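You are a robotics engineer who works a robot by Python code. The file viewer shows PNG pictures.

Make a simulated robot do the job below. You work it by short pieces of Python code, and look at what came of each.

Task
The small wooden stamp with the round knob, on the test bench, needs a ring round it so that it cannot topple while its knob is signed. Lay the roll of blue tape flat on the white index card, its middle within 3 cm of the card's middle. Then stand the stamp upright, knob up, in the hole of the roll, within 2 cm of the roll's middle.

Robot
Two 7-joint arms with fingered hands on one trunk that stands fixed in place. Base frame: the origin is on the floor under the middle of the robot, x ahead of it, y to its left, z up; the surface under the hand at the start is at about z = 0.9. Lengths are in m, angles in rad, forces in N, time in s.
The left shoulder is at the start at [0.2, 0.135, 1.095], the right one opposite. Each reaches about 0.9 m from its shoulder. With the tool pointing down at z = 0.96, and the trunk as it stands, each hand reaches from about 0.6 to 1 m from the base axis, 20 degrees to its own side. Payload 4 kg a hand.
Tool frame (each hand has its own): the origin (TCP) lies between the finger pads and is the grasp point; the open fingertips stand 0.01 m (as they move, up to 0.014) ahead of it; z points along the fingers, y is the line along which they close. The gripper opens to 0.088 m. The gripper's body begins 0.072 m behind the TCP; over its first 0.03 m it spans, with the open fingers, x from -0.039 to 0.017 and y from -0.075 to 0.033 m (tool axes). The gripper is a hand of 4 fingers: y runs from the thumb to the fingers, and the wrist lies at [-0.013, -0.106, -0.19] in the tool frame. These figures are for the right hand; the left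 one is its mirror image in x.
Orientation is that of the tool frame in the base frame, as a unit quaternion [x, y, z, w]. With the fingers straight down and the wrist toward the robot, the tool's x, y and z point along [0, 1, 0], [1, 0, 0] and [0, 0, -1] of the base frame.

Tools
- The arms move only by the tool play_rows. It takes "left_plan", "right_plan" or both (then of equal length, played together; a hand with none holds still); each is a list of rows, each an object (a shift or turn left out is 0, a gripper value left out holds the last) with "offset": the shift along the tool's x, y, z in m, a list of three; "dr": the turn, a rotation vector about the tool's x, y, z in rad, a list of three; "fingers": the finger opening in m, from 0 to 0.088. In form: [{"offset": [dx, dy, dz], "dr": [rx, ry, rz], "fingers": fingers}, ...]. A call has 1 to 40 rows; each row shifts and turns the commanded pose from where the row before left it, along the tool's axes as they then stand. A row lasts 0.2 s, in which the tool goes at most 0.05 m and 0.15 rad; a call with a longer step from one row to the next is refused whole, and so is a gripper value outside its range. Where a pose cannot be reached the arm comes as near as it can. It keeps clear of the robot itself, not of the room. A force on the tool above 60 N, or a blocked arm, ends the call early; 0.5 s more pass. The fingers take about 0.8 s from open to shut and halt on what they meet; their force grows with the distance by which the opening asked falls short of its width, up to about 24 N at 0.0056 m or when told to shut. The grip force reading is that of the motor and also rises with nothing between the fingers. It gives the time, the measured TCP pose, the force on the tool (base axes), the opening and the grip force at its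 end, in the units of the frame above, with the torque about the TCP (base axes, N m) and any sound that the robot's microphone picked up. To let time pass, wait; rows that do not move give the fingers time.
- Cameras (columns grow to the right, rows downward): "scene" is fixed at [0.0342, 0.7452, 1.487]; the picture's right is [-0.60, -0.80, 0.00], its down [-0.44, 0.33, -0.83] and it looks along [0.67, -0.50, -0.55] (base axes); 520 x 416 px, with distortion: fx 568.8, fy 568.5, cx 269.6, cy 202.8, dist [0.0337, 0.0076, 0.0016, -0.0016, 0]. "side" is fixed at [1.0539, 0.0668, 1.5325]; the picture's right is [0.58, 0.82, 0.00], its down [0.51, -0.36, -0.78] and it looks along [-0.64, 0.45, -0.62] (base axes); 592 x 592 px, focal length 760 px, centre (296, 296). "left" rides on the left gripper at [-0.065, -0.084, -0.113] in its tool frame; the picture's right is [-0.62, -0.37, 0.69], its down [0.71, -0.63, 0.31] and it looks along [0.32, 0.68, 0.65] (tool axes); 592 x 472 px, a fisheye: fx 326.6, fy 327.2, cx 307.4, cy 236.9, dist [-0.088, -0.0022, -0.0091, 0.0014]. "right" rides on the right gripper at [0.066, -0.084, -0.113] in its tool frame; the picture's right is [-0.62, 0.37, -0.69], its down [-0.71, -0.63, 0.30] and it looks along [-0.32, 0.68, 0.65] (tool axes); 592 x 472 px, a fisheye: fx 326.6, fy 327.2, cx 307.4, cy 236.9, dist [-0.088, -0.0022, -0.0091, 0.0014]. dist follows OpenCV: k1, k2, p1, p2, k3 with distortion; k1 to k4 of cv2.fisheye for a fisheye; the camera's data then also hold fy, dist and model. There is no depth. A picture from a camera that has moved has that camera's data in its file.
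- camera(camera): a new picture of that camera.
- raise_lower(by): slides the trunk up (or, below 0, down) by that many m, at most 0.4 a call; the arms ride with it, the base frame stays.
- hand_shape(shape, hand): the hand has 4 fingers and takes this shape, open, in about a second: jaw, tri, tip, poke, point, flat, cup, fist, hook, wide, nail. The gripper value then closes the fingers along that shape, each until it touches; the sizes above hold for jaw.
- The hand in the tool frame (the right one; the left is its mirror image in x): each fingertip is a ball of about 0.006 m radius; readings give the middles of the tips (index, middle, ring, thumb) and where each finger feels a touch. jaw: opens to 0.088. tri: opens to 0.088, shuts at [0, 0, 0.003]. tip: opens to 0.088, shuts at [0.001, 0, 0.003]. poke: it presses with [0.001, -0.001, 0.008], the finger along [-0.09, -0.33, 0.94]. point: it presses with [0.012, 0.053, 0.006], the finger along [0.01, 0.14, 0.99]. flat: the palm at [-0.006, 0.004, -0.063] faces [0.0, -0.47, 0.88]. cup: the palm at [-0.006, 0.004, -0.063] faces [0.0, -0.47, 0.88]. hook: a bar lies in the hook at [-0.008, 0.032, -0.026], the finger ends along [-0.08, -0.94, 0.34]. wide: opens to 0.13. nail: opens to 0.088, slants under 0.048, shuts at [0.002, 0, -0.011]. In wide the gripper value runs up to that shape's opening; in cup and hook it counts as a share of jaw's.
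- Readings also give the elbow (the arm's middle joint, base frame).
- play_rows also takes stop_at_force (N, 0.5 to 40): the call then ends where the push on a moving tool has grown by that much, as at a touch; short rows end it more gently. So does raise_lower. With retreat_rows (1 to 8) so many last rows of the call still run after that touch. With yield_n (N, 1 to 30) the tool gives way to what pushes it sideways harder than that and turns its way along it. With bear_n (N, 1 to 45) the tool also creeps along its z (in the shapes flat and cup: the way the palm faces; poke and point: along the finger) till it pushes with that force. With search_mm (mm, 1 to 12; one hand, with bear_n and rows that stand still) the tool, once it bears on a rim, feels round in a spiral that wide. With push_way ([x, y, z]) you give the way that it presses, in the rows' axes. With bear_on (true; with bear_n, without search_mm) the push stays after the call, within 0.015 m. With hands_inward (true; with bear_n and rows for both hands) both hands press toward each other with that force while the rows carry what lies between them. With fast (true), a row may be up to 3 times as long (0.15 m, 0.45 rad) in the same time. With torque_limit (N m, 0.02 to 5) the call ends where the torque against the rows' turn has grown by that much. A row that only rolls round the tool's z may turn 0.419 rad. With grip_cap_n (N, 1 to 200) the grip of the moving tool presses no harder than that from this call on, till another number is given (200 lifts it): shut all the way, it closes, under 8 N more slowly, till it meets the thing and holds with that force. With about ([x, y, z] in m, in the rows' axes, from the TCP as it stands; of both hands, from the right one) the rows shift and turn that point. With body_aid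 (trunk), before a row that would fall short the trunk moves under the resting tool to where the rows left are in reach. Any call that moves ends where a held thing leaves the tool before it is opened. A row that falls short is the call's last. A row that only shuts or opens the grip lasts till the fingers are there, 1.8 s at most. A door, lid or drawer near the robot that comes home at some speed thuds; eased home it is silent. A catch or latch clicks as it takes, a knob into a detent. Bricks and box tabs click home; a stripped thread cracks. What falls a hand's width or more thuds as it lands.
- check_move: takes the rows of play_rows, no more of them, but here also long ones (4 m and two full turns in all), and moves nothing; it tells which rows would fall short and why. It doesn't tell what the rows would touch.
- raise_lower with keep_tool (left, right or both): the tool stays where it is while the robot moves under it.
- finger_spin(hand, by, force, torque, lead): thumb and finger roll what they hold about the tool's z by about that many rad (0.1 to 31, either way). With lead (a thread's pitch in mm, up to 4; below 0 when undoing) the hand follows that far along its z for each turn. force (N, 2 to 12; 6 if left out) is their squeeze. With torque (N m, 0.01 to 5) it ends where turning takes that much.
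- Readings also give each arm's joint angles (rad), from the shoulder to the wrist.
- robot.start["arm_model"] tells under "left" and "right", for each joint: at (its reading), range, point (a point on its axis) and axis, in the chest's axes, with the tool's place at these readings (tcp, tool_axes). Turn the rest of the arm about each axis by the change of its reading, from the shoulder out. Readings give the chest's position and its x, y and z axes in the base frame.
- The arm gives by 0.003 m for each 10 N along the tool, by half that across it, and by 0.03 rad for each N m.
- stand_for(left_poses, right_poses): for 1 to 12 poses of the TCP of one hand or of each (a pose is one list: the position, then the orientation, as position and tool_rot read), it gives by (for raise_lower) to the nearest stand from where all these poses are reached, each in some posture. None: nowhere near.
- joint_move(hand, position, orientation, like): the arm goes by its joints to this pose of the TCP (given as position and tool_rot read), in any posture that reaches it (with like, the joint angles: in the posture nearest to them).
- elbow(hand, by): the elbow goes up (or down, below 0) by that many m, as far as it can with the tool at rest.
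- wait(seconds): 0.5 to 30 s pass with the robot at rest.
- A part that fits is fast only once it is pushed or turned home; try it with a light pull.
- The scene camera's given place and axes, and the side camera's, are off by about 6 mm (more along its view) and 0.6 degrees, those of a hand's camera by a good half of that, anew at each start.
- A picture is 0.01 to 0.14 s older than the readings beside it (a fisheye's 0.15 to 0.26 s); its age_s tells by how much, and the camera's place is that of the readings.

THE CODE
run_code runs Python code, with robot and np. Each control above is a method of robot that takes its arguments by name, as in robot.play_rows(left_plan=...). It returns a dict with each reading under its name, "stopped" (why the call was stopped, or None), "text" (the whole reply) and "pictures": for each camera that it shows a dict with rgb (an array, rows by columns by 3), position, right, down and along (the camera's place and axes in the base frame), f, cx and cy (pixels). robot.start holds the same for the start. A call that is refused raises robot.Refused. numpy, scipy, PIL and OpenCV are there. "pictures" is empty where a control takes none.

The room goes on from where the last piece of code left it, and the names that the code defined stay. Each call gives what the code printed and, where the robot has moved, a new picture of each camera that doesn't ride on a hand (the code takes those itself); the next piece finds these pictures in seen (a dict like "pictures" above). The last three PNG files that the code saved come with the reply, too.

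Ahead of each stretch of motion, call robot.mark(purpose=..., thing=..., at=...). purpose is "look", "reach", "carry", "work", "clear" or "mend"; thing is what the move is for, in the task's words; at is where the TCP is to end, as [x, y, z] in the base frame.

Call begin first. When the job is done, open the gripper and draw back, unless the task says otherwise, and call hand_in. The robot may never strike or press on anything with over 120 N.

Request:
begin()

```text
The code runs in /workdir/runs/start0.
time: 0.0
left_position: [0.2818, 0.4187, 1.1968]
left_tool_rot: [0.707, 0.707, -0.001, -0.001]
left_ft_force: [-0.6, 0.2, 0.2]
left_wrist_torque: [-0.02, 0.01, -0.01]
left_width: 0.0873
left_gripper_force: 0.1
left_shape: jaw
left_fingertips: [[-0.0053, 0.0486, 0.002], [0.0089, 0.0506, 0.0027], [0.0235, 0.05, 0.0], [-0.0003, -0.0501, 0.0015]]
left_joint angles: [1.405, -0.154, -0.22, 2.056, 0.632, 1.328, -1.808]
left_elbow: [0.1899, 0.1183, 1.457]
right_position: [0.575, 0.116, 1.1063]
right_tool_rot: [0.708, 0.707, -0.001, 0.0]
right_ft_force: [0.9, -0.7, 0.0]
right_wrist_torque: [-0.01, 0.01, 0.0]
right_width: 0.0878
right_gripper_force: 0.1
right_shape: jaw
right_fingertips: [[0.005, 0.049, 0.0014], [-0.0087, 0.0502, 0.0035], [-0.023, 0.0497, -0.0005], [-0.0001, -0.0497, 0.0013]]
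right_joint angles: [-0.7, 0.105, 0.03, 2.073, -0.792, 0.602, 1.314]
right_elbow: [0.2571, -0.0829, 1.4495]
trunk travel left (down, up): [-0.55, 0.22]
chest position: [0.2017, 0.0012, 1.0935]
chest axes: [[1.0, 0.0, -0.001], [0.0, 1.0, -0.0003], [0.001, 0.0003, 1.0]]
at 0 s; pictures: scene, side
```

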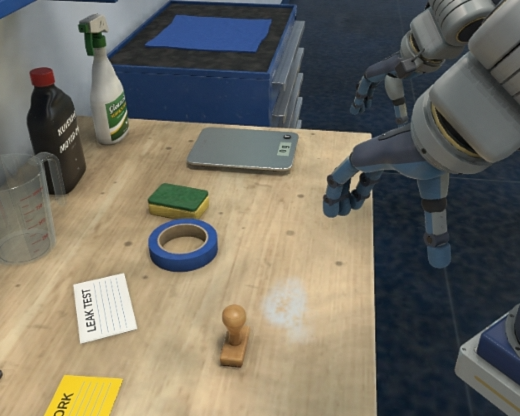

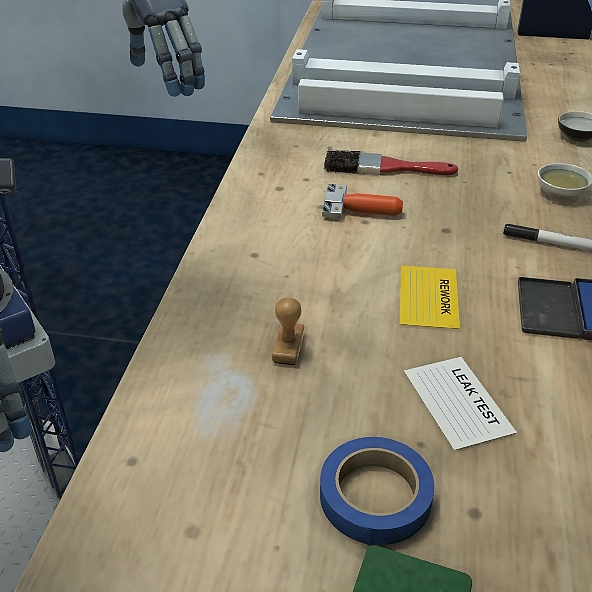

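```python
from PIL import Image
import cv2
print(robot.start.keys())
P=robot.start['pictures']
for k,v in P.items():
    print(k,{a:(b if a!='rgb' else b.shape) for a,b in v.items()})
Image.fromarray(P['scene']['rgb']).resize((1560,1248),Image.LANCZOS).save('scene3.png')
Image.fromarray(P['side']['rgb']).crop((240,260,560,580)).resize((1280,1280),Image.LANCZOS).save('side4.png')
print(robot.start['arm_model'])
```

```text
dict_keys(['stopped', 'text', 'time', 'left_position', 'left_tool_rot', 'left_ft_force', 'left_wrist_torque', 'left_width', 'left_gripper_force', 'left_shape', 'left_fingertips', 'left_joint angles', 'left_elbow', 'right_position', 'right_tool_rot', 'right_ft_force', 'right_wrist_torque', 'right_width', 'right_gripper_force', 'right_shape', 'right_fingertips', 'right_joint angles', 'right_elbow', 'trunk travel left (down, up)', 'chest position', 'chest axes', 'pictures', 'arm_model'])
scene {'position': array([0.0342, 0.7452, 1.487 ]), 'right': array([-0.6017, -0.7988,  0.    ]), 'down': array([-0.4412,  0.3323, -0.8336]), 'along': array([ 0.6659, -0.5015, -0.5523]), 'f': 568.8, 'cx': 269.6, 'cy': 202.8, 'fy': 568.5, 'dist': array([ 0.0337,  0.0076,  0.0016, -0.0016,  0.    ]), 'model': 'radial', 'age_s': 0.103, 'rgb': (416, 520, 3)}
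right {'position': array([0.4885, 0.1824, 1.2194]), 'right': array([ 0.3687, -0.6198,  0.6927]), 'down': array([-0.6292, -0.715 , -0.3048]), 'along': array([ 0.6842, -0.3234, -0.6536]), 'f': 326.6, 'cx': 307.4, 'cy': 236.9, 'fy': 327.2, 'dist': array([-0.088 , -0.0022, -0.0091,  0.0014]), 'model': 'fisheye', 'age_s': 0.188, 'rgb': (472, 592, 3)}
left {'position': array([0.1985, 0.3534, 1.308 ]), 'right': array([-0.3691, -0.6195, -0.6928]), 'down': array([-0.6298,  0.7149, -0.3038]), 'along': array([ 0.6835,  0.3243, -0.654 ]), 'f': 326.6, 'cx': 307.4, 'cy': 236.9, 'fy': 327.2, 'dist': array([-0.088 , -0.0022, -0.0091,  0.0014]), 'model': 'fisheye', 'age_s': 0.205, 'rgb': (472, 592, 3)}
side {'position': array([1.0539, 0.0668, 1.5325]), 'right': array([0.5753, 0.818 , 0.    ]), 'down': array([ 0.5087, -0.3578, -0.7831]), 'along': array([-0.6405,  0.4505, -0.6219]), 'f': 759.9, 'cx': 296.0, 'cy': 296.0, 'age_s': 0.109, 'rgb': (592, 592, 3)}
{'left': {'at': [1.40516, -0.15376, -0.21956, 2.05617, 0.63251, 1.32854, -1.80764], 'range': [[-2.16421, 2.16421], [-1.46608, 2.05949], [-2.56563, 2.56563], [0.03491, 2.56563], [-2.86234, 2.86234], [-2.00713, 2.00713], [-3.00197, 3.00197]], 'point': [[-0.0009, 0.1347, -0.1495], [-0.0011, 0.1347, 0.0005], [-0.0039, 0.1183, 0.1074], [-0.0126, 0.1166, 0.3622], [-0.0182, 0.2252, 0.3635], [-0.0263, 0.4303, 0.2921], [0.0159, 0.4303, 0.2362]], 'axis': [[-0.001, -0.0003, 1.0], [-0.9863, 0.1649, -0.0009], [0.0262, 0.1514, -0.9881], [-0.9981, -0.0513, -0.0344], [0.0372, -0.9438, 0.3285], [-0.7758, -0.2345, -0.5857], [-0.6025, -0.0001, 0.7981]], 'slides': [False, False, False, False, False, False, False], 'tcp': [0.0798, 0.4178, 0.1024], 'tool_axes': [[0.0001, 1.0, 0.0002], [1.0, -0.0001, 0.0009], [0.0009, 0.0002, -1.0]]}, 'right': {'at': [-0.69953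, 0.10507, 0.03002, 2.07415, -0.79255, 0.60249, 1.31441], 'range': [[-2.16421, 2.16421], [-1.46608, 2.05949], [-2.56563, 2.56563], [0.03491, 2.56563], [-2.86234, 2.86234], [-2.00713, 2.00713], [-3.00197, 3.00197]], 'point': [[-0.0009, -0.1353, -0.1496], [-0.0011, -0.1353, 0.0004], [0.0075, -0.1281, 0.108], [0.055, -0.0865, 0.355], [0.1333, -0.0165, 0.327], [0.2661, 0.1027, 0.203], [0.3083, 0.1027, 0.1471]], 'axis': [[0.001, 0.0003, -1.0], [-0.6439, 0.7651, -0.0004], [0.0793, 0.0673, 0.9946], [-0.6664, 0.7456, 0.0027], [0.6112, 0.5483, -0.5708], [-0.772, 0.2537, -0.5829], [0.6026, 0.0003, -0.798]], 'slides': [False, False, False, False, False, False, False], 'tcp': [0.3722, 0.1154, 0.0133], 'tool_axes': [[-0.0001, 1.0, 0.0003], [1.0, 0.0001, 0.001], [0.001, 0.0003, -1.0]]}}
at 0 s; pictures: scene3.png, side4.png
```

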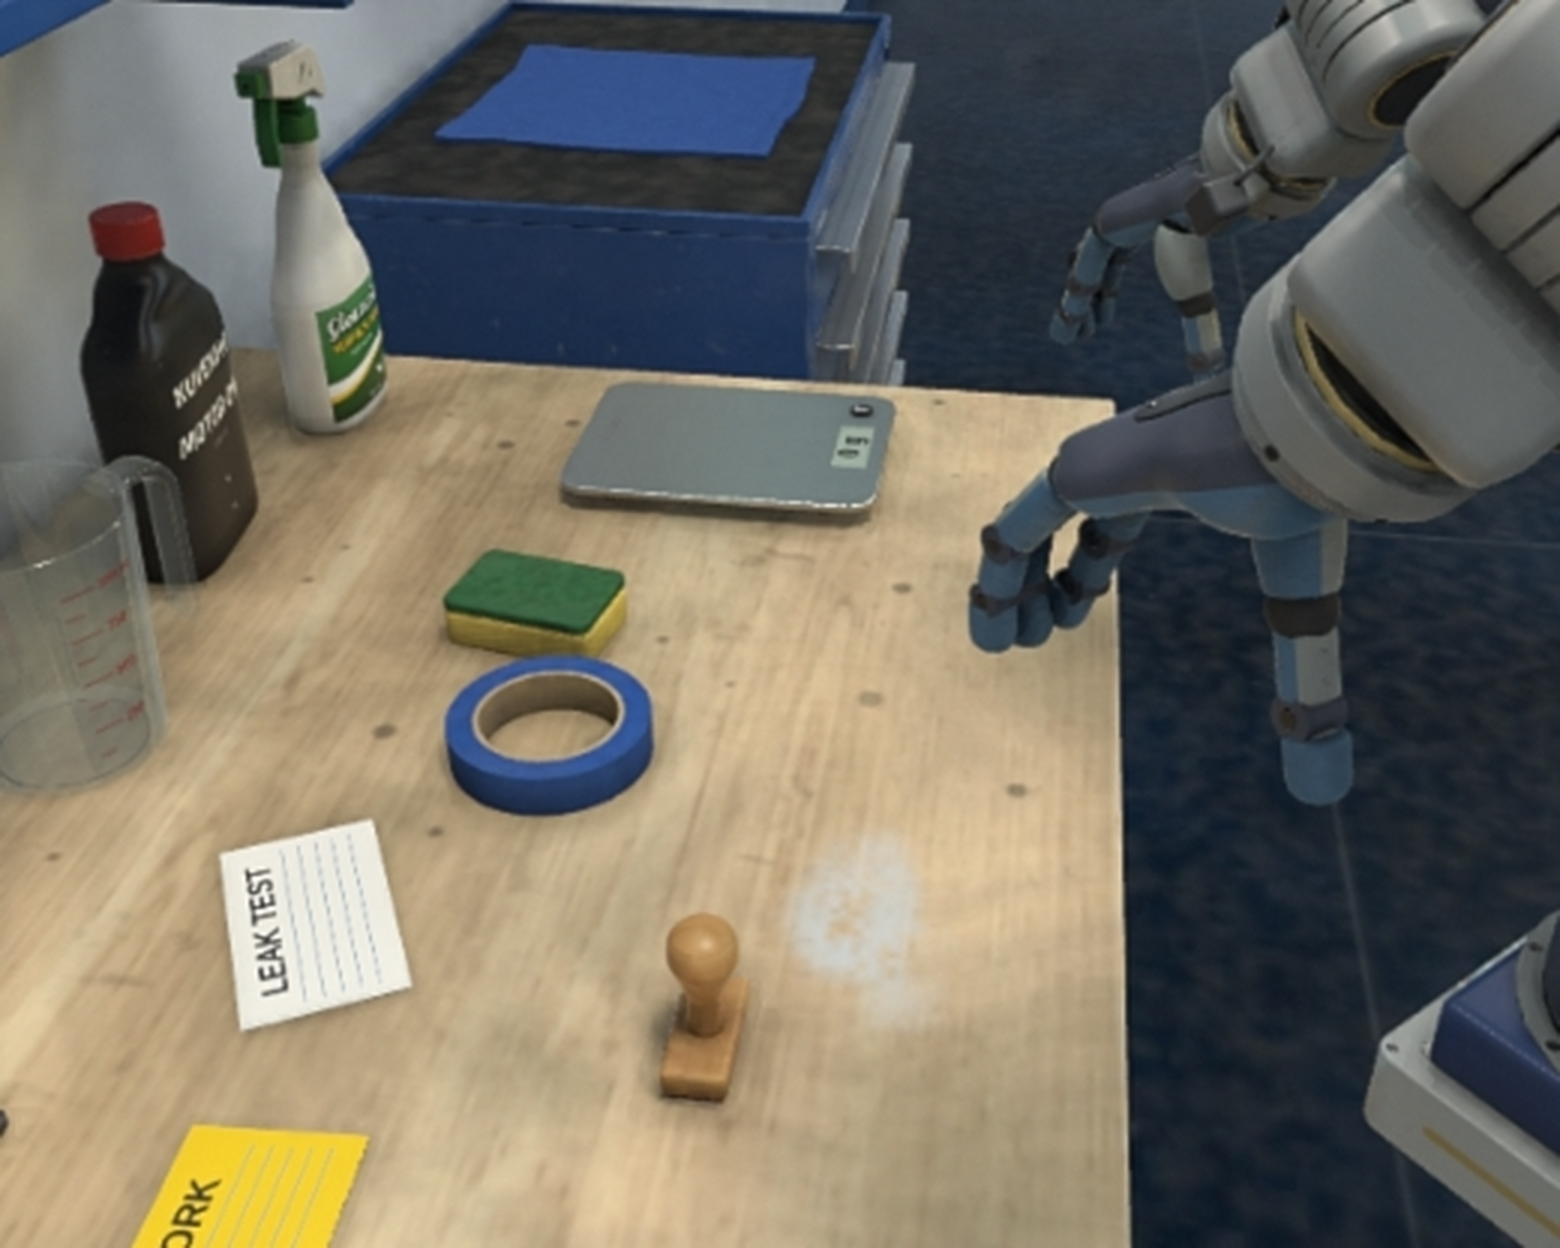

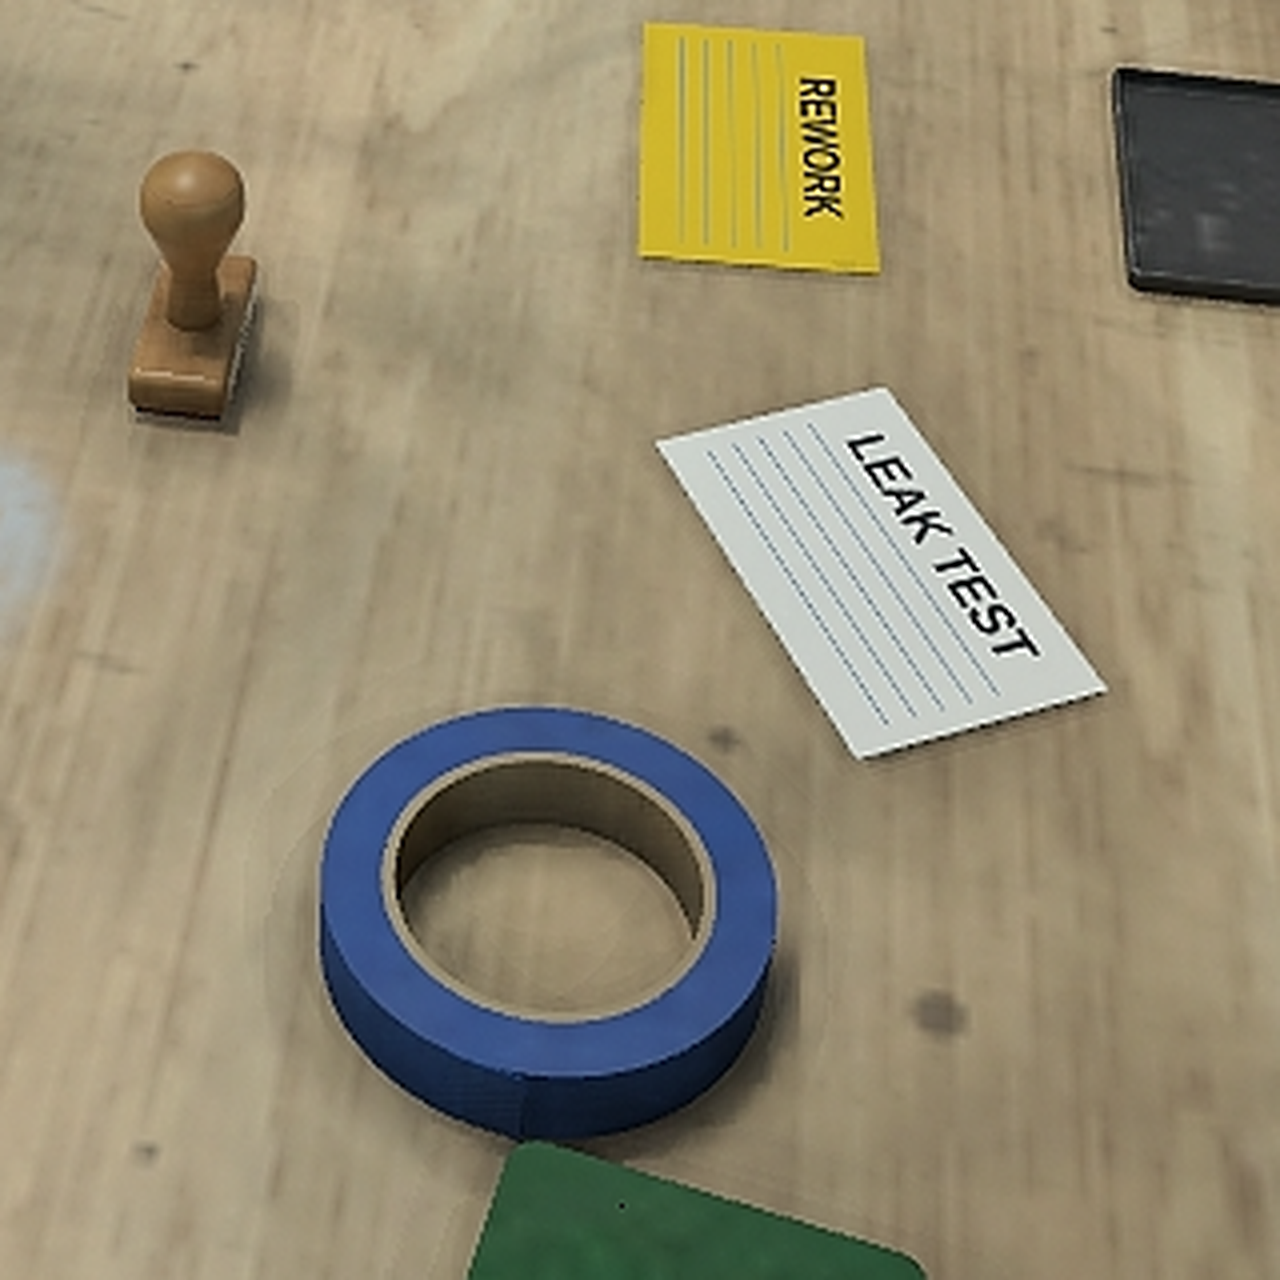

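```python
def ray(c,uv):
    uv=np.array(uv,float).reshape(-1,1,2)
    K=np.array([[c['f'],0,c['cx']],[0,c.get('fy',c['f']),c['cy']],[0,0,1]])
    if c.get('model')=='fisheye': n=cv2.fisheye.undistortPoints(uv,K,np.array(c['dist']))
    elif 'dist' in c: n=cv2.undistortPoints(uv,K,np.array(c['dist']))
    else: n=cv2.undistortPoints(uv,K,None)
    n=n.reshape(-1,2)
    d=n[:,:1]*c['right']+n[:,1:]*c['down']+c['along']
    d/=np.linalg.norm(d,axis=1,keepdims=True)
    return d if len(d)>1 else d[0]
def proj(c,X):
    X=np.array(X,float).reshape(-1,3)-c['position']
    Q=np.stack([X@c['right'],X@c['down'],X@c['along']],1)
    K=np.array([[c['f'],0,c['cx']],[0,c.get('fy',c['f']),c['cy']],[0,0,1]])
    if c.get('model')=='fisheye': p,_=cv2.fisheye.projectPoints(Q.reshape(-1,1,3),np.zeros(3),np.zeros(3),K,np.array(c['dist']))
    else: p,_=cv2.projectPoints(Q,np.zeros(3),np.zeros(3),K,np.array(c.get('dist',np.zeros(5))))
    return p.reshape(-1,2)
def onz(c,uv,z):
    d=ray(c,uv); return c['position']+d*((z-c['position'][2])/d[...,2:3])
def tri(obs):
    A=np.zeros((3,3));b=np.zeros(3);L=[]
    for c,uv in obs:
        d=ray(c,uv);M=np.eye(3)-np.outer(d,d);A+=M;b+=M@c['position'];L.append((M,c['position']))
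    X=np.linalg.solve(A,b)
    return X,[np.linalg.norm(M@(X-p)) for M,p in L]
S=P['scene'];D=P['side']
s3=lambda u,v:((u+.5)/3-.5,(v+.5)/3-.5)
d4=lambda u,v:((u+.5)/4-.5+240,(v+.5)/4-.5+260)
pairs={'c1':((411,987),(656,442)),'c2':((241,1029),(885,387)),'c3':((220,854),(1108,690)),'c4':((373,820),(861,758)),
'y1':((369,1136),(639,256)),'y2':((193,1125),(880,272)),'knob':((702,948),(192,200)),'hole':((548,716),(549,887)),
'kn1':((384,731),(939,1012)),'kn2':((435,832),(722,738))}
np.set_printoptions(precision=4,suppress=True)
for k,(a,b) in pairs.items():
    print(k,*tri([(S,s3(*a)),(D,d4(*b))]))
Image.fromarray(P['left']['rgb']).resize((1184,944),Image.LANCZOS).save('l.png')
Image.fromarray(P['right']['rgb']).resize((1184,944),Image.LANCZOS).save('r.png')
```

```text
c1 [0.5951 0.5499 0.902 ] [np.float64(0.003225322982988327), np.float64(0.0032253229829883765)]
c2 [0.6172 0.622  0.9027] [np.float64(0.003009308650776533), np.float64(0.0030093086507763244)]
c3 [0.7382 0.5863 0.9015] [np.float64(0.0026956651854154368), np.float64(0.002695665185415727)]
c4 [0.7166 0.5137 0.9014] [np.float64(0.0021908403912828337), np.float64(0.0021908403912828164)]
y1 [0.5279 0.6017 0.9022] [np.float64(0.0030023786435043596), np.float64(0.0030023786435043887)]
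y2 [0.5779 0.6583 0.9029] [np.float64(0.0026943823855393543), np.float64(0.002694382385539287)]
knob [0.4835 0.4602 0.9618] [np.float64(0.0034903519203868987), np.float64(0.0034903519203868492)]
hole [0.714  0.4078 0.9226] [np.float64(0.0034991489413234793), np.float64(0.0034991489413234464)]
kn1 [0.7851 0.4747 0.8994] [np.float64(0.00303888158614092), np.float64(0.0030388815861408097)]
kn2 [0.6897 0.4906 0.8995] [np.float64(0.003503811893540765), np.float64(0.003503811893540911)]
at 0 s; pictures: l.png, r.png
```

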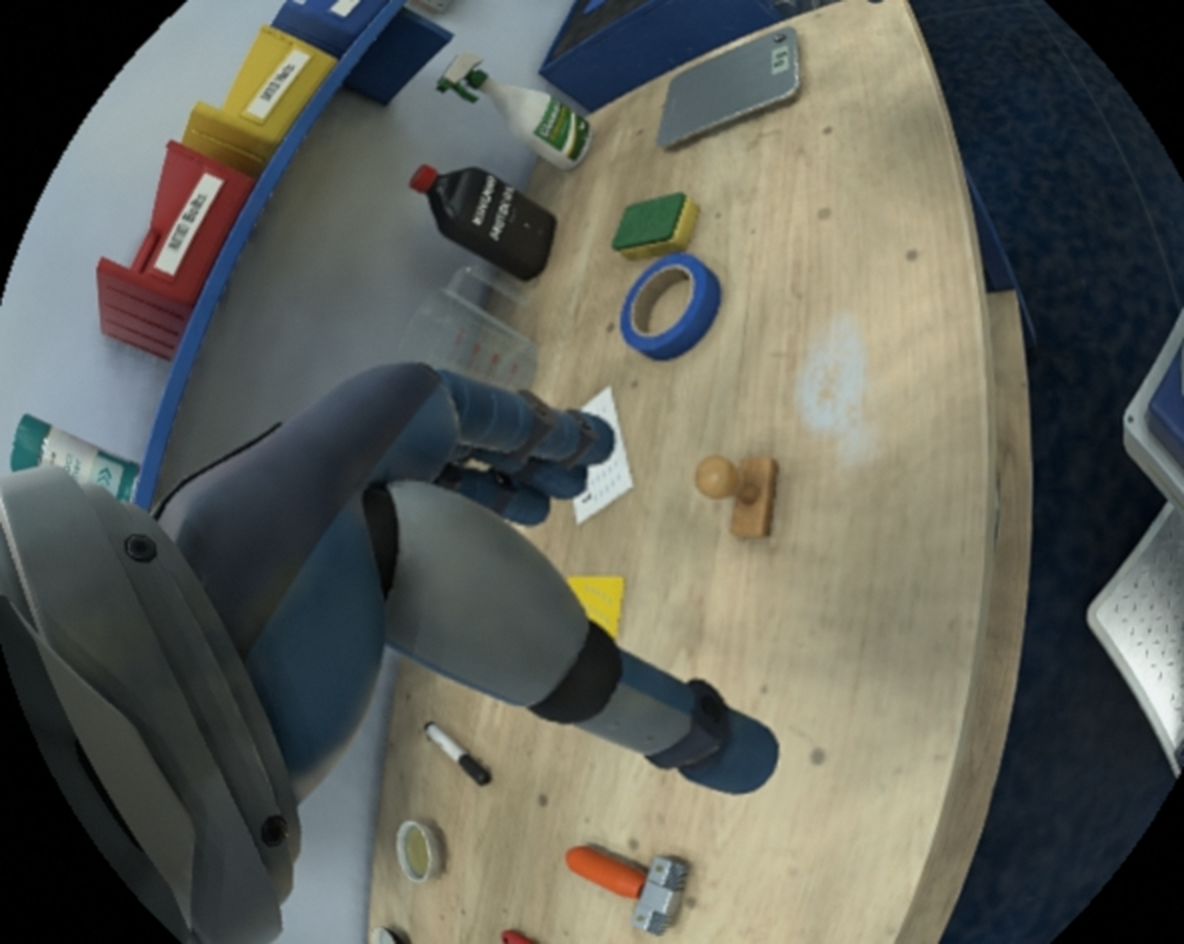

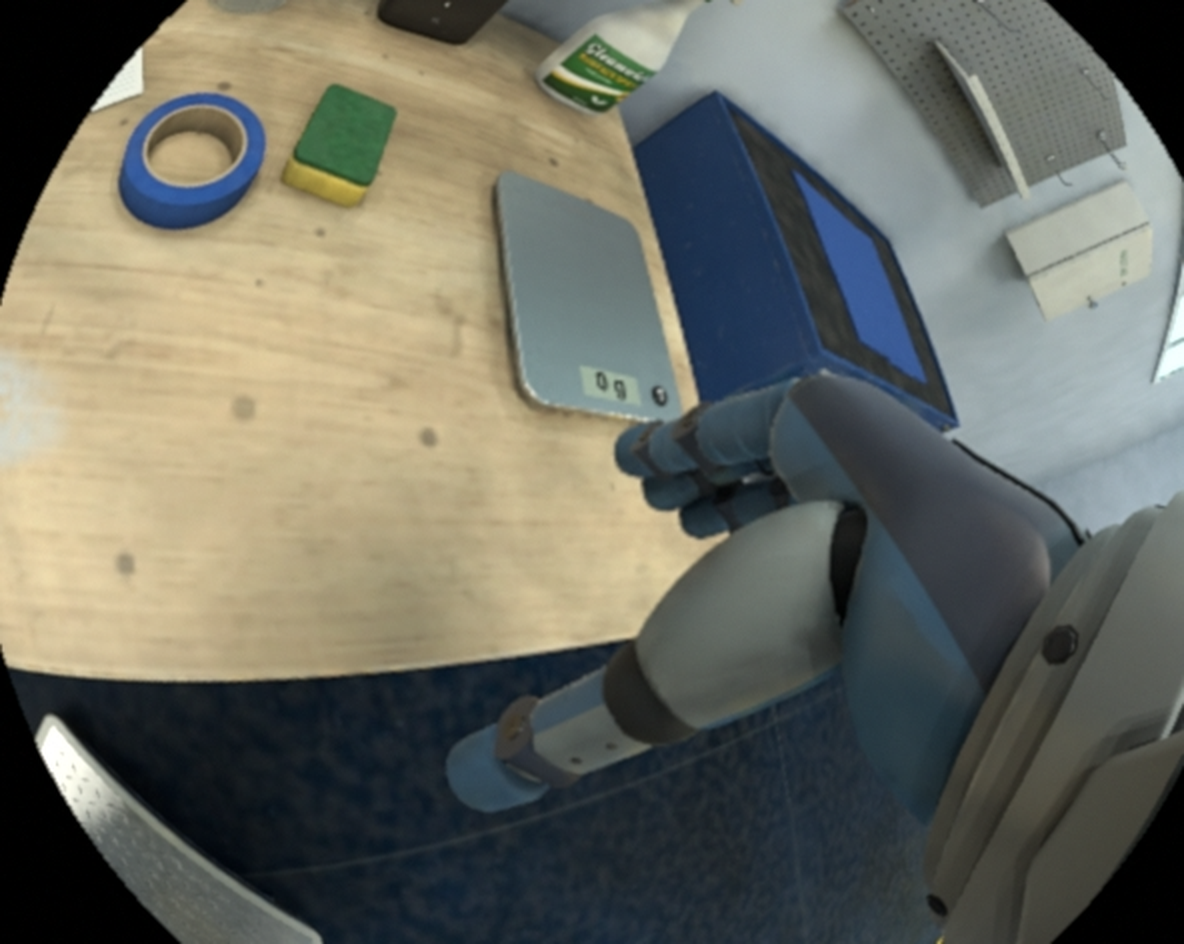

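```python
from scipy.optimize import least_squares
from scipy.spatial.transform import Rotation as R
L0=P['left'];R0=P['right']
x2=lambda u,v:((u+.5)/2-.5,(v+.5)/2-.5)
def spot(c,uv,r=5):
    g=cv2.GaussianBlur(c['rgb'].astype(float).mean(2),(0,0),0.8)
    u,v=uv
    for _ in range(3):
        ui,vi=int(round(u)),int(round(v))
        w=g[vi-r:vi+r+1,ui-r:ui+r+1]
        bg=np.percentile(w,75);d=np.clip(bg-w,0,None);d=np.clip(d-0.4*d.max(),0,None)
        yy,xx=np.mgrid[-r:r+1,-r:r+1]
        u=ui+(d*xx).sum()/d.sum();v=vi+(d*yy).sum()/d.sum()
    return (u,v)
obs={
'c1':{'S':s3(411,987),'D':d4(656,442),'L':x2(633,487)},
'c2':{'S':s3(241,1029),'D':d4(885,387),'L':x2(578,522)},
'c3':{'S':s3(220,854),'D':d4(1108,690)},
'c4':{'S':s3(373,820),'D':d4(861,758),'L':x2(610,387),'R':x2(142,93)},
'y1':{'S':s3(369,1136),'D':d4(639,256),'L':x2(623,577)},
'y2':{'S':s3(193,1125),'D':d4(880,272)},
'knob':{'S':s3(702,948),'D':d4(192,200),'L':x2(716,477)},
}
spots={
'kn1':{'S':s3(384,731),'D':d4(939,1012),'R':x2(225,86)},
'kn2':{'S':s3(435,832),'D':d4(722,738),'L':x2(635,385)},
'kn3':{'S':s3(870,699),'D':(192,532),'L':x2(824,213),'R':x2(244,407)},
'kn4':{'S':s3(1017,790),'D':(131,461),'L':x2(912,255),'R':x2(125,564)},
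'kn5':{'S':s3(902,588),'L':x2(827,131),'R':x2(428,437)},
'kn6':{'S':s3(662,639),'R':x2(320,232)},
'kn7':{'S':s3(730,684),'D':d4(147,1152),'R':x2(259,283)},
'kn8':{'D':(254,255),'L':x2(818,757)},
'kn9':{'D':(445,230),'L':x2(543,800)},
}
C={'S':S,'D':D,'L':L0,'R':R0}
for k,o in spots.items():
    obs[k]={c:spot(C[c],uv) for c,uv in o.items()}
for k,o in obs.items():
    X,e=tri([(C[c],uv) for c,uv in o.items()]);print(k,X,np.array(e))
def adj(c,p):
    c=dict(c);Q=R.from_rotvec(p[3:6]).as_matrix()
    c['position']=c['position']+p[:3]
    for a in('right','down','along'):c[a]=Q@c[a]
    return c
names=list(obs);cn=list(C)
sig={'S':(.005,.008),'D':(.005,.008),'L':(.003,.005),'R':(.003,.005)}
def res(p):
    r=[];CC={c:adj(C[c],p[6*i:6*i+6]) for i,c in enumerate(cn)}
    for i,c in enumerate(cn):
        r+=list(p[6*i:6*i+3]/sig[c][0])+list(p[6*i+3:6*i+6]/sig[c][1])
    zt=p[24]
    for j,k in enumerate(names):
        X=p[25+3*j:28+3*j]
        for c,uv in obs[k].items(): r+=list((proj(CC[c],X)[0]-uv)/0.5)
        if k.startswith('kn') and k!='knob': r.append((X[2]-zt)/0.0003)
        elif k!='knob': r.append((X[2]-zt-0.0007)/0.0005)
    return np.array(r)
p0=np.r_[np.zeros(24),0.9,np.concatenate([tri([(C[c],uv) for c,uv in obs[k].items()])[0] for k in names])]
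sol=least_squares(res,p0,loss='soft_l1')
print(sol.cost,sol.x[:24].reshape(4,6),sol.x[24])
PT={k:sol.x[25+3*j:28+3*j] for j,k in enumerate(names)}
CC={c:adj(C[c],sol.x[6*i:6*i+6]) for i,c in enumerate(cn)}
for k in names: print(k,PT[k],{c:np.round(proj(CC[c],PT[k])[0]-uv,1) for c,uv in obs[k].items()})
cov=np.linalg.inv(sol.jac.T@sol.jac);print(np.sqrt(np.diag(cov))[24:31])
```

```text
c1 [0.5956 0.5486 0.9013] [0.0042 0.0026 0.0023]
c2 [0.6186 0.6199 0.9021] [0.0044 0.0026 0.0034]
c3 [0.7382 0.5863 0.9015] [0.0027 0.0027]
c4 [0.7158 0.5123 0.8992] [0.0046 0.0011 0.0024 0.0046]
y1 [0.5288 0.6007 0.9021] [0.0035 0.0028 0.0015]
y2 [0.5779 0.6583 0.9029] [0.0027 0.0027]
knob [0.4832 0.4596 0.9611] [0.0041 0.0029 0.0015]
kn1 [0.7848 0.472  0.8914] [0.0091 0.0043 0.0111]
kn2 [0.691  0.4891 0.9001] [0.004  0.0032 0.0018]
kn3 [0.6431 0.2354 0.8988] [0.0059 0.0038 0.0004 0.0027]
kn4 [0.5322 0.2251 0.8988] [0.0049 0.0023 0.0001 0.0029]
kn5 [0.7273 0.1449 0.8952] [0.0037 0.0019 0.003 ]
kn6 [0.7705 0.3006 0.8951] [0.0034 0.0034]
kn7 [0.7068 0.2932 0.9012] [0.0095 0.0039 0.0067]
kn8 [0.2923 0.5297 0.9018] [0.0007 0.0007]
kn9 [0.4053 0.7959 0.9027] [0.0004 0.0004]
40.23515660294193 [[-0.0029 -0.0012 -0.0042 -0.0036 -0.0032 -0.0037]
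 [ 0.0019  0.005  -0.0048 -0.0044  0.0048 -0.0006]
 [-0.0004  0.0003  0.0009 -0.0028  0.0003  0.0017]
 [ 0.0007 -0.0012  0.0018  0.0065 -0.0043 -0.0077]] 0.899476400008068
c1 [0.5955 0.5468 0.9003] {'S': array([0.1, 0.1]), 'D': array([0. , 0.1]), 'L': array([-0.2,  0.1])}
c2 [0.6182 0.6184 0.9004] {'S': array([0.3, 0.1]), 'D': array([0.1, 0.4]), 'L': array([-0.2,  0.8])}
c3 [0.7387 0.5822 0.9002] {'S': array([0. , 0.1]), 'D': array([0., 0.])}
c4 [0.7171 0.5106 0.9003] {'S': array([-0.9,  0. ]), 'D': array([-0.4,  0.2]), 'L': array([-0.4, -0.2]), 'R': array([-0.3,  0.2])}
y1 [0.5286 0.5989 0.9003] {'S': array([-0.1, -0.1]), 'D': array([0.1, 0. ]), 'L': array([0.7, 0.2])}
y2 [0.5788 0.6551 0.9004] {'S': array([-0. ,  0.2]), 'D': array([-0. ,  0.2])}
knob [0.4829 0.4586 0.96  ] {'S': array([-0.1,  0.2]), 'D': array([-0.1, -0. ]), 'L': array([-0.2, -0.2])}
kn1 [0.7856 0.4706 0.8992] {'S': array([ 0. , -0.3]), 'D': array([-0.2, -0.4]), 'R': array([ 0.9, -7. ])}
kn2 [0.6906 0.4866 0.8994] {'S': array([ 0.1, -0.7]), 'D': array([ 0.3, -0.2]), 'L': array([1. , 0.2])}
kn3 [0.6434 0.2342 0.8996] {'S': array([ 0.2, -0.1]), 'D': array([0.9, 0.1]), 'L': array([ 0.3, -0.2]), 'R': array([-0.1,  0.3])}
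kn4 [0.5323 0.2246 0.8994] {'S': array([-0.3, -0. ]), 'D': array([-0.4, -0.3]), 'L': array([-0.1,  0. ]), 'R': array([ 0.1, -0.1])}
kn5 [0.7239 0.1441 0.8995] {'S': array([-0.2, -0. ]), 'L': array([-0. , -0.1]), 'R': array([-0.1,  0.1])}
kn6 [0.7681 0.2972 0.8995] {'S': array([-0.3, -0.3]), 'R': array([-0.1,  0.3])}
kn7 [0.7057 0.2913 0.8996] {'S': array([2.4, 3.7]), 'D': array([0.1, 0.1]), 'R': array([ 0.1, -0.3])}
kn8 [0.2925 0.5309 0.8994] {'D': array([-0.1, -0.1]), 'L': array([-0.1, -0.1])}
kn9 [0.4056 0.7976 0.8994] {'D': array([-0. , -0.2]), 'L': array([ 0. , -0.2])}
[0.0036 0.0027 0.0028 0.0036 0.0029 0.0031 0.0037]
at 0 s; pictures: none, as the robot has not moved
```

```python
S1,D1,L1,R1=[CC[c] for c in 'SDLR']
zt=0.8995
card=np.mean([PT[k] for k in('c1','c2','c3','c4')],0);print('card',card)
top_out=[(322,890),(545,707),(777,905),(560,1077),(400,757),(700,757),(380,1007),(735,1000)]
top_in=[(397,880),(545,760),(704,890),(560,1013)]
bot_out=[(540,1141),(400,1080),(690,1095)]
bot_in=[(540,822),(430,858),(660,872)]
for z in(0.921,0.923,0.925):
    for nm,pts in(('out',top_out),('in',top_in)):
        X=onz(D1,[d4(*p) for p in pts],z)
        f=least_squares(lambda q:np.linalg.norm(X[:,:2]-q[:2],axis=1)-q[2],[.71,.41,.05]);print(z,nm,f.x,np.abs(f.fun).max())
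X=onz(D1,[d4(*p) for p in bot_out],zt);print(np.linalg.norm(X[:,:2]-f.x[:2],axis=1))
X=onz(D1,[d4(*p) for p in bot_in],zt);print(np.linalg.norm(X[:,:2]-f.x[:2],axis=1))
def crop(c,X,half=45,k=10,marks=None):
    u,v=proj(c,X)[0];u0,v0=int(u-half),int(v-half)
    im=np.array(Image.fromarray(c['rgb']).crop((u0,v0,u0+2*half,v0+2*half)).resize((2*half*k,2*half*k),Image.BICUBIC))
    if marks is not None:
        for p in proj(c,marks): cv2.circle(im,(int((p[0]-u0+.5)*k),int((p[1]-v0+.5)*k)),2,(255,0,0),-1)
    return im,(u0,v0)
ims=[crop(c,[.483,.4586,.93],40,8) for c in(S1,D1,L1)]
print([i[1] for i in ims])
Image.fromarray(np.hstack([i[0] for i in ims])).save('stamp.png')
```

```text
card [0.6674 0.5645 0.9003]
0.921 out [0.7122 0.4067 0.0555] 0.002600383739034498
0.921 in [0.7122 0.4068 0.038 ] 0.0003768627651714804
0.923 out [0.7134 0.4056 0.0553] 0.0025918108709361773
0.923 in [0.7133 0.4057 0.0379] 0.0003756164167390136
0.925 out [0.7145 0.4045 0.0551] 0.002583238004215005
0.925 in [0.7144 0.4046 0.0377] 0.00037437402779526285
[0.0557 0.0539 0.0532]
[0.039  0.0385 0.0388]
[(194, 292), (247, 288), (329, 204)]
at 0 s; pictures: stamp.png
```

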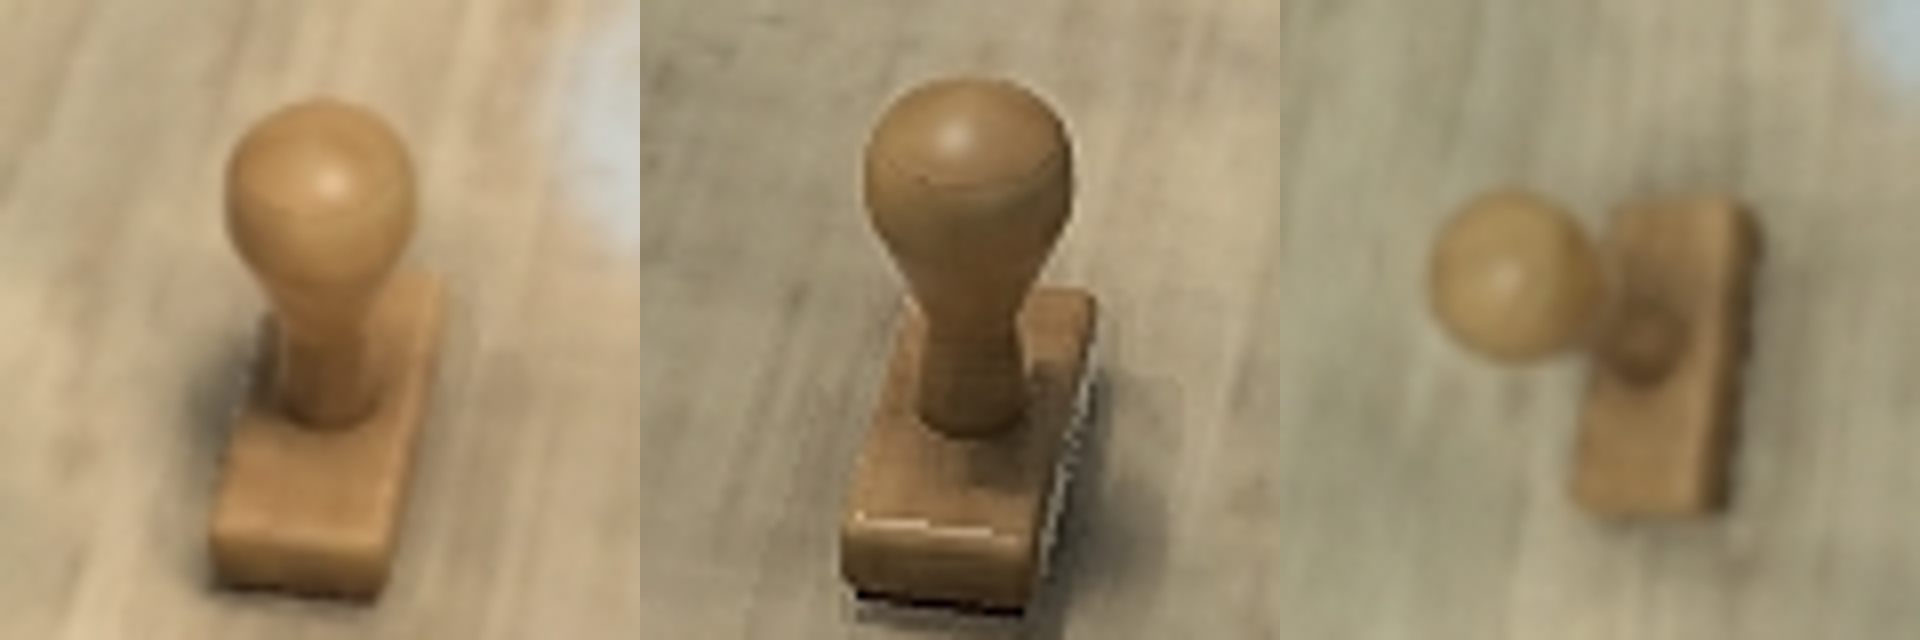

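```python
def un(i,u,v): 
    o=ims[i][1];return ((u-640*i+.5)/8-.5+o[0],(v+.5)/8-.5+o[1])
# base top corners
a,e=tri([(S1,un(0,445,280)),(D1,un(1,843,530)),(L1,un(2,1740,197))]);print(a,e)
b,e=tri([(S1,un(0,388,545)),(L1,un(2,1705,518))]);print(b,e)
c_,e=tri([(S1,un(0,207,533)),(D1,un(1,1097,288)),(L1,un(2,1565,510))]);print(c_,e)
d,e=tri([(D1,un(1,1035,542)),(L1,un(2,1608,203))]);print(d,e)
print(np.linalg.norm(a-b),np.linalg.norm(b-c_),np.linalg.norm(c_-d),np.linalg.norm(d-a),(a+b+c_+d)/4,np.degrees(np.arctan2(*(b-a)[1::-1])))
k,e=tri([(S1,un(0,321,192)),(D1,un(1,969,175)),(L1,un(2,1514,276))]);print('knob',k,e)
print('knob dia',208/8/760*((k-D1['position'])@D1['along']),194/8/569*((k-S1['position'])@S1['along']))
roll=np.array([0.7135,0.4055]);th=np.linspace(0,2*np.pi,48)
def ring(c,r,z): return np.c_[c[0]+r*np.cos(th),c[1]+r*np.sin(th),np.full_like(th,z)]
M=np.vstack([ring(roll,.038,.9235),ring(roll,.055,.9235),ring(roll,.055,zt)])
Image.fromarray(np.vstack([np.hstack([crop(c,[*roll,.91],65,5,M)[0] for c in cs]) for cs in((S1,D1),(L1,R1))])).save('roll.png')
print('sponge',onz(S1,[s3(445,603),s3(585,632),s3(626,572),s3(490,548)],0.93))
print('jug',onz(S1,[s3(60,790),s3(160,730)],zt), 'bottle',onz(S1,[s3(190,585),s3(255,510)],zt))
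print('edge',onz(S1,[s3(1115,400),s3(1130,1240)],zt))
```

```text
[0.4934 0.4274 0.9133] [np.float64(0.0002353489723462343), np.float64(0.0007850829575058998), np.float64(0.0009831074765795501)]
[0.4484 0.4697 0.9154] [np.float64(0.0015585292442125338), np.float64(0.0015585292442126342)]
[0.4709 0.4908 0.9144] [np.float64(0.00027948081188560717), np.float64(0.0002212743625613327), np.float64(0.0004258159881574459)]
[0.5141 0.4478 0.9157] [np.float64(0.000660406063069744), np.float64(0.0006604060630700151)]
0.061709355060779465 0.030872232190280728 0.06094588832978868 0.02917421834267997 [0.4817 0.4589 0.9147] 136.7815442157073
knob [0.483  0.4585 0.9602] [np.float64(0.00025870476408142943), np.float64(0.00031862869642207544), np.float64(0.000391584976102554)]
knob dia 0.030585283548956732 0.031186254570396914
sponge [[0.8386 0.4021 0.93  ]
 [0.762  0.3521 0.93  ]
 [0.8034 0.2983 0.93  ]
 [0.8786 0.3508 0.93  ]]
jug [[0.841  0.6299 0.8995]
 [0.861  0.5696 0.8995]] bottle [[0.9991 0.5015 0.8995]
 [1.0659 0.432  0.8995]]
edge [[ 0.8317 -0.158   0.8995]
 [ 0.299   0.3804  0.8995]]
at 0 s; pictures: roll.png
```

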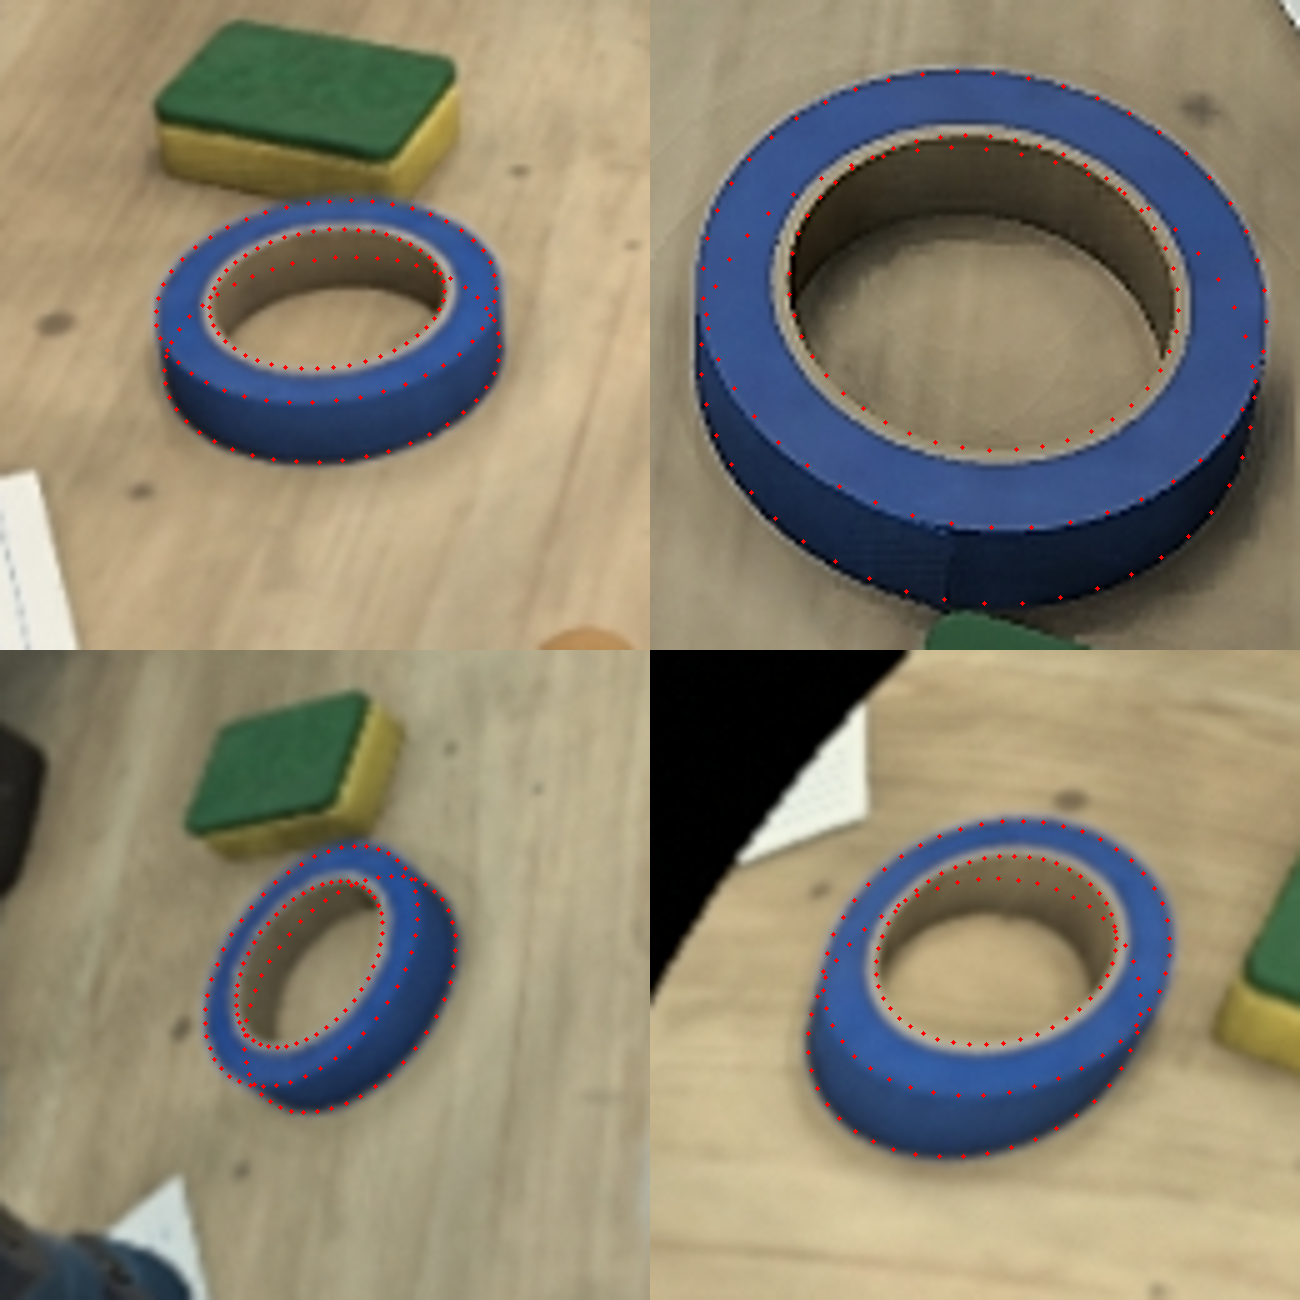

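```python
def Ry(deg):
    a=np.radians(deg);return R.from_matrix(np.array([[-np.sin(a),np.cos(a),0],[np.cos(a),np.sin(a),0],[0,0,-1]]).T)
last=robot.start
def pose(r=None):
    r=r or last;return np.array(r['left_position']),R.from_quat(r['left_tool_rot'])
def rows_from(p,Q,seq):
    rows=[]
    for p2,Q2,f in seq:
        row={'offset':[float(v) for v in Q.inv().apply(np.array(p2)-p)],'dr':[float(v) for v in (Q.inv()*Q2).as_rotvec()]}
        if f is not None: row['fingers']=float(f)
        rows.append(row);p,Q=np.array(p2),Q2
    return rows
def bez(ctrl,t):
    c=[np.array(x,float)[None]*np.ones((len(t),1)) for x in ctrl]
    while len(c)>1:c=[a*(1-t[:,None])+b*t[:,None] for a,b in zip(c[:-1],c[1:])]
    return c[0]
def path(p,Q,ctrl,Q2,n,f0=None,f1=None,fspan=(0,.8),ramp=.3):
    B=bez([p]+list(ctrl),np.linspace(0,1,400));s=np.r_[0,np.cumsum(np.linalg.norm(np.diff(B,axis=0),axis=1))]
    t=(np.arange(n)+.5)/n;v=np.sin(np.clip(np.minimum(t,1-t)/ramp,0,1)*np.pi/2);u=np.cumsum(v)/v.sum()
    rv=(Q.inv()*Q2).as_rotvec();seq=[]
    for ui in u:
        pp=np.array([np.interp(ui*s[-1],s,B[:,i]) for i in range(3)])
        f=None if f1 is None else f0+(f1-f0)*np.clip((ui-fspan[0])/(fspan[1]-fspan[0]),0,1)
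        seq.append((pp,Q*R.from_rotvec(rv*min(1,ui/.9)),f))
    return seq
def show(r):
    print(r['stopped']);print('\n'.join(l for l in r['text'].split('\n') if not l.startswith('right_')))
Qg=Ry(35)
grasp=np.r_[roll,0.9155]-Qg.apply([0.008,0.0467,0])
pre=grasp+[0,0,0.045]
p,Q=pose()
seq1=path(p,Q,[p+[.2,-.01,-.03],pre+[-.02,0,.13],pre],Qg,15,0.088,0.05)
rows1=rows_from(p,Q,seq1)
print(grasp,max(np.linalg.norm(r['offset']) for r in rows1))
for s in seq1:print(s[0],round(s[2],3))
Qc=Ry(40);place=np.r_[card[:2],0.916]-Qc.apply([0.008,0.0467,0])
Qs=Ry(45)
rest=[(grasp,Qg,None),(pre,Qg,None),(place+[0,0,.04],Qc,None),(place,Qc,None),(place+[0,0,.1],Qc,None),(np.array([.483,.4585,1.02]),Qs,None),(np.array([.483,.4585,.96]),Qs,None),(np.array([.483,.4585,1.01]),Qs,None),(np.r_[card[:2],1.01],Qs,None),(np.r_[card[:2],.96],Qs,None),(np.r_[card[:2],1.08],Qs,None)]
print(robot.check_move(left_plan=rows_from(p,Q,seq1+rest))['text'])
```

```text
[0.6798 0.3722 0.9155] 0.041967693999513035
[0.289  0.4183 1.1957] 0.087
[0.3097 0.4171 1.1923] 0.085
[0.3412 0.415  1.1864] 0.082
[0.3796 0.4118 1.1779] 0.078
[0.42   0.4078 1.1671] 0.074
[0.4597 0.4034 1.1545] 0.07
[0.4987 0.3985 1.1397] 0.066
[0.5365 0.3934 1.1223] 0.062
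[0.5728 0.3881 1.1018] 0.058
[0.6066 0.3829 1.0776] 0.054
[0.6367 0.3781 1.0488] 0.05
[0.6597 0.3746 1.017 ] 0.05
[0.6731 0.3727 0.9879] 0.05
[0.6786 0.3722 0.9677] 0.05
[0.6798 0.3722 0.9605] 0.05
every row is in reach
left fingertips at the last pose, as now bent (base frame): [[0.705, 0.595, 1.079], [0.696, 0.606, 1.078], [0.686, 0.615, 1.081], [0.631, 0.528, 1.08]]
at 0 s; pictures: scene, side
```

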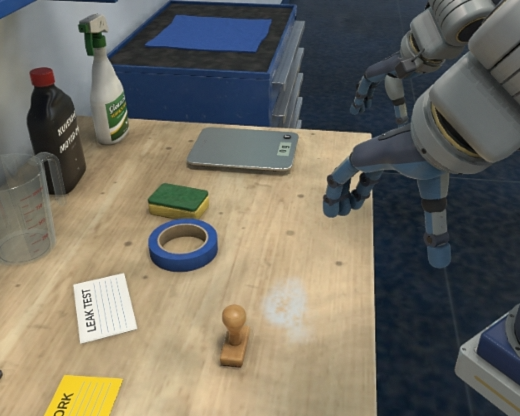

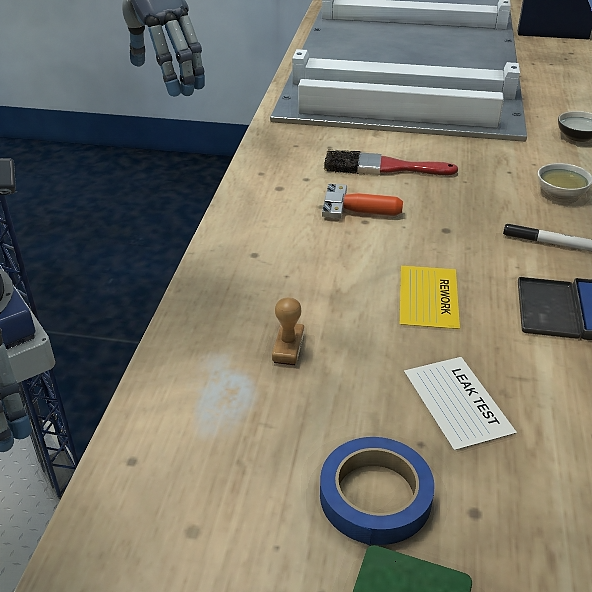

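```python
def tidy(rows,f0):
    cur=f0;fin=[r['fingers'] for r in rows if 'fingers' in r]
    for r in rows:
        if 'fingers' in r:
            if abs(r['fingers']-cur)<0.0035 or (0<abs(r['fingers']-fin[-1])<0.0035): del r['fingers']
            else: cur=r['fingers']
    return rows
robot.mark(purpose='reach',thing='roll of blue tape',at=[float(v) for v in grasp])
last=robot.play_rows(left_plan=tidy(rows1,0.088));show(last)
cam1=robot.camera(camera='left')['pictures']['left']
def over(c,marks,k=2):
    im=np.array(Image.fromarray(c['rgb']).resize((c['rgb'].shape[1]*k,c['rgb'].shape[0]*k),Image.BICUBIC))
    for p in proj(c,marks): cv2.circle(im,(int((p[0]+.5)*k),int((p[1]+.5)*k)),2,(255,0,0),-1)
    return Image.fromarray(im)
over(cam1,np.vstack([M,[PT[k] for k in PT]])).save('l.png')
```

```text
None
time: 4.1
left_position: [0.6791, 0.3698, 0.9631]
left_tool_rot: [0.462, 0.887, -0.001, 0.0]
left_ft_force: [0.2, 0.1, 0.1]
left_wrist_torque: [0.01, 0.03, 0.01]
left_width: 0.05
left_gripper_force: 0.0
left_shape: jaw
left_fingertips: [[-0.005, 0.0312, 0.0034], [0.009, 0.0316, 0.003], [0.023, 0.0314, -0.0002], [0.0, -0.0312, 0.002]]
left_joint angles: [0.274, 0.522, -0.22, 2.004, -0.058, -0.012, 0.241]
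left_elbow: [0.3993, 0.2003, 1.3886]
left joints allow a turn about the tool's z of: [3.665, -0.175]
trunk travel left (down, up): [-0.55, 0.22]
chest position: [0.2021, 0.0012, 1.0934]
chest axes: [[1.0, 0.0, -0.0014], [0.0, 1.0, -0.0003], [0.0014, 0.0003, 1.0]]
at 4 s; pictures: scene, side, l.png
```

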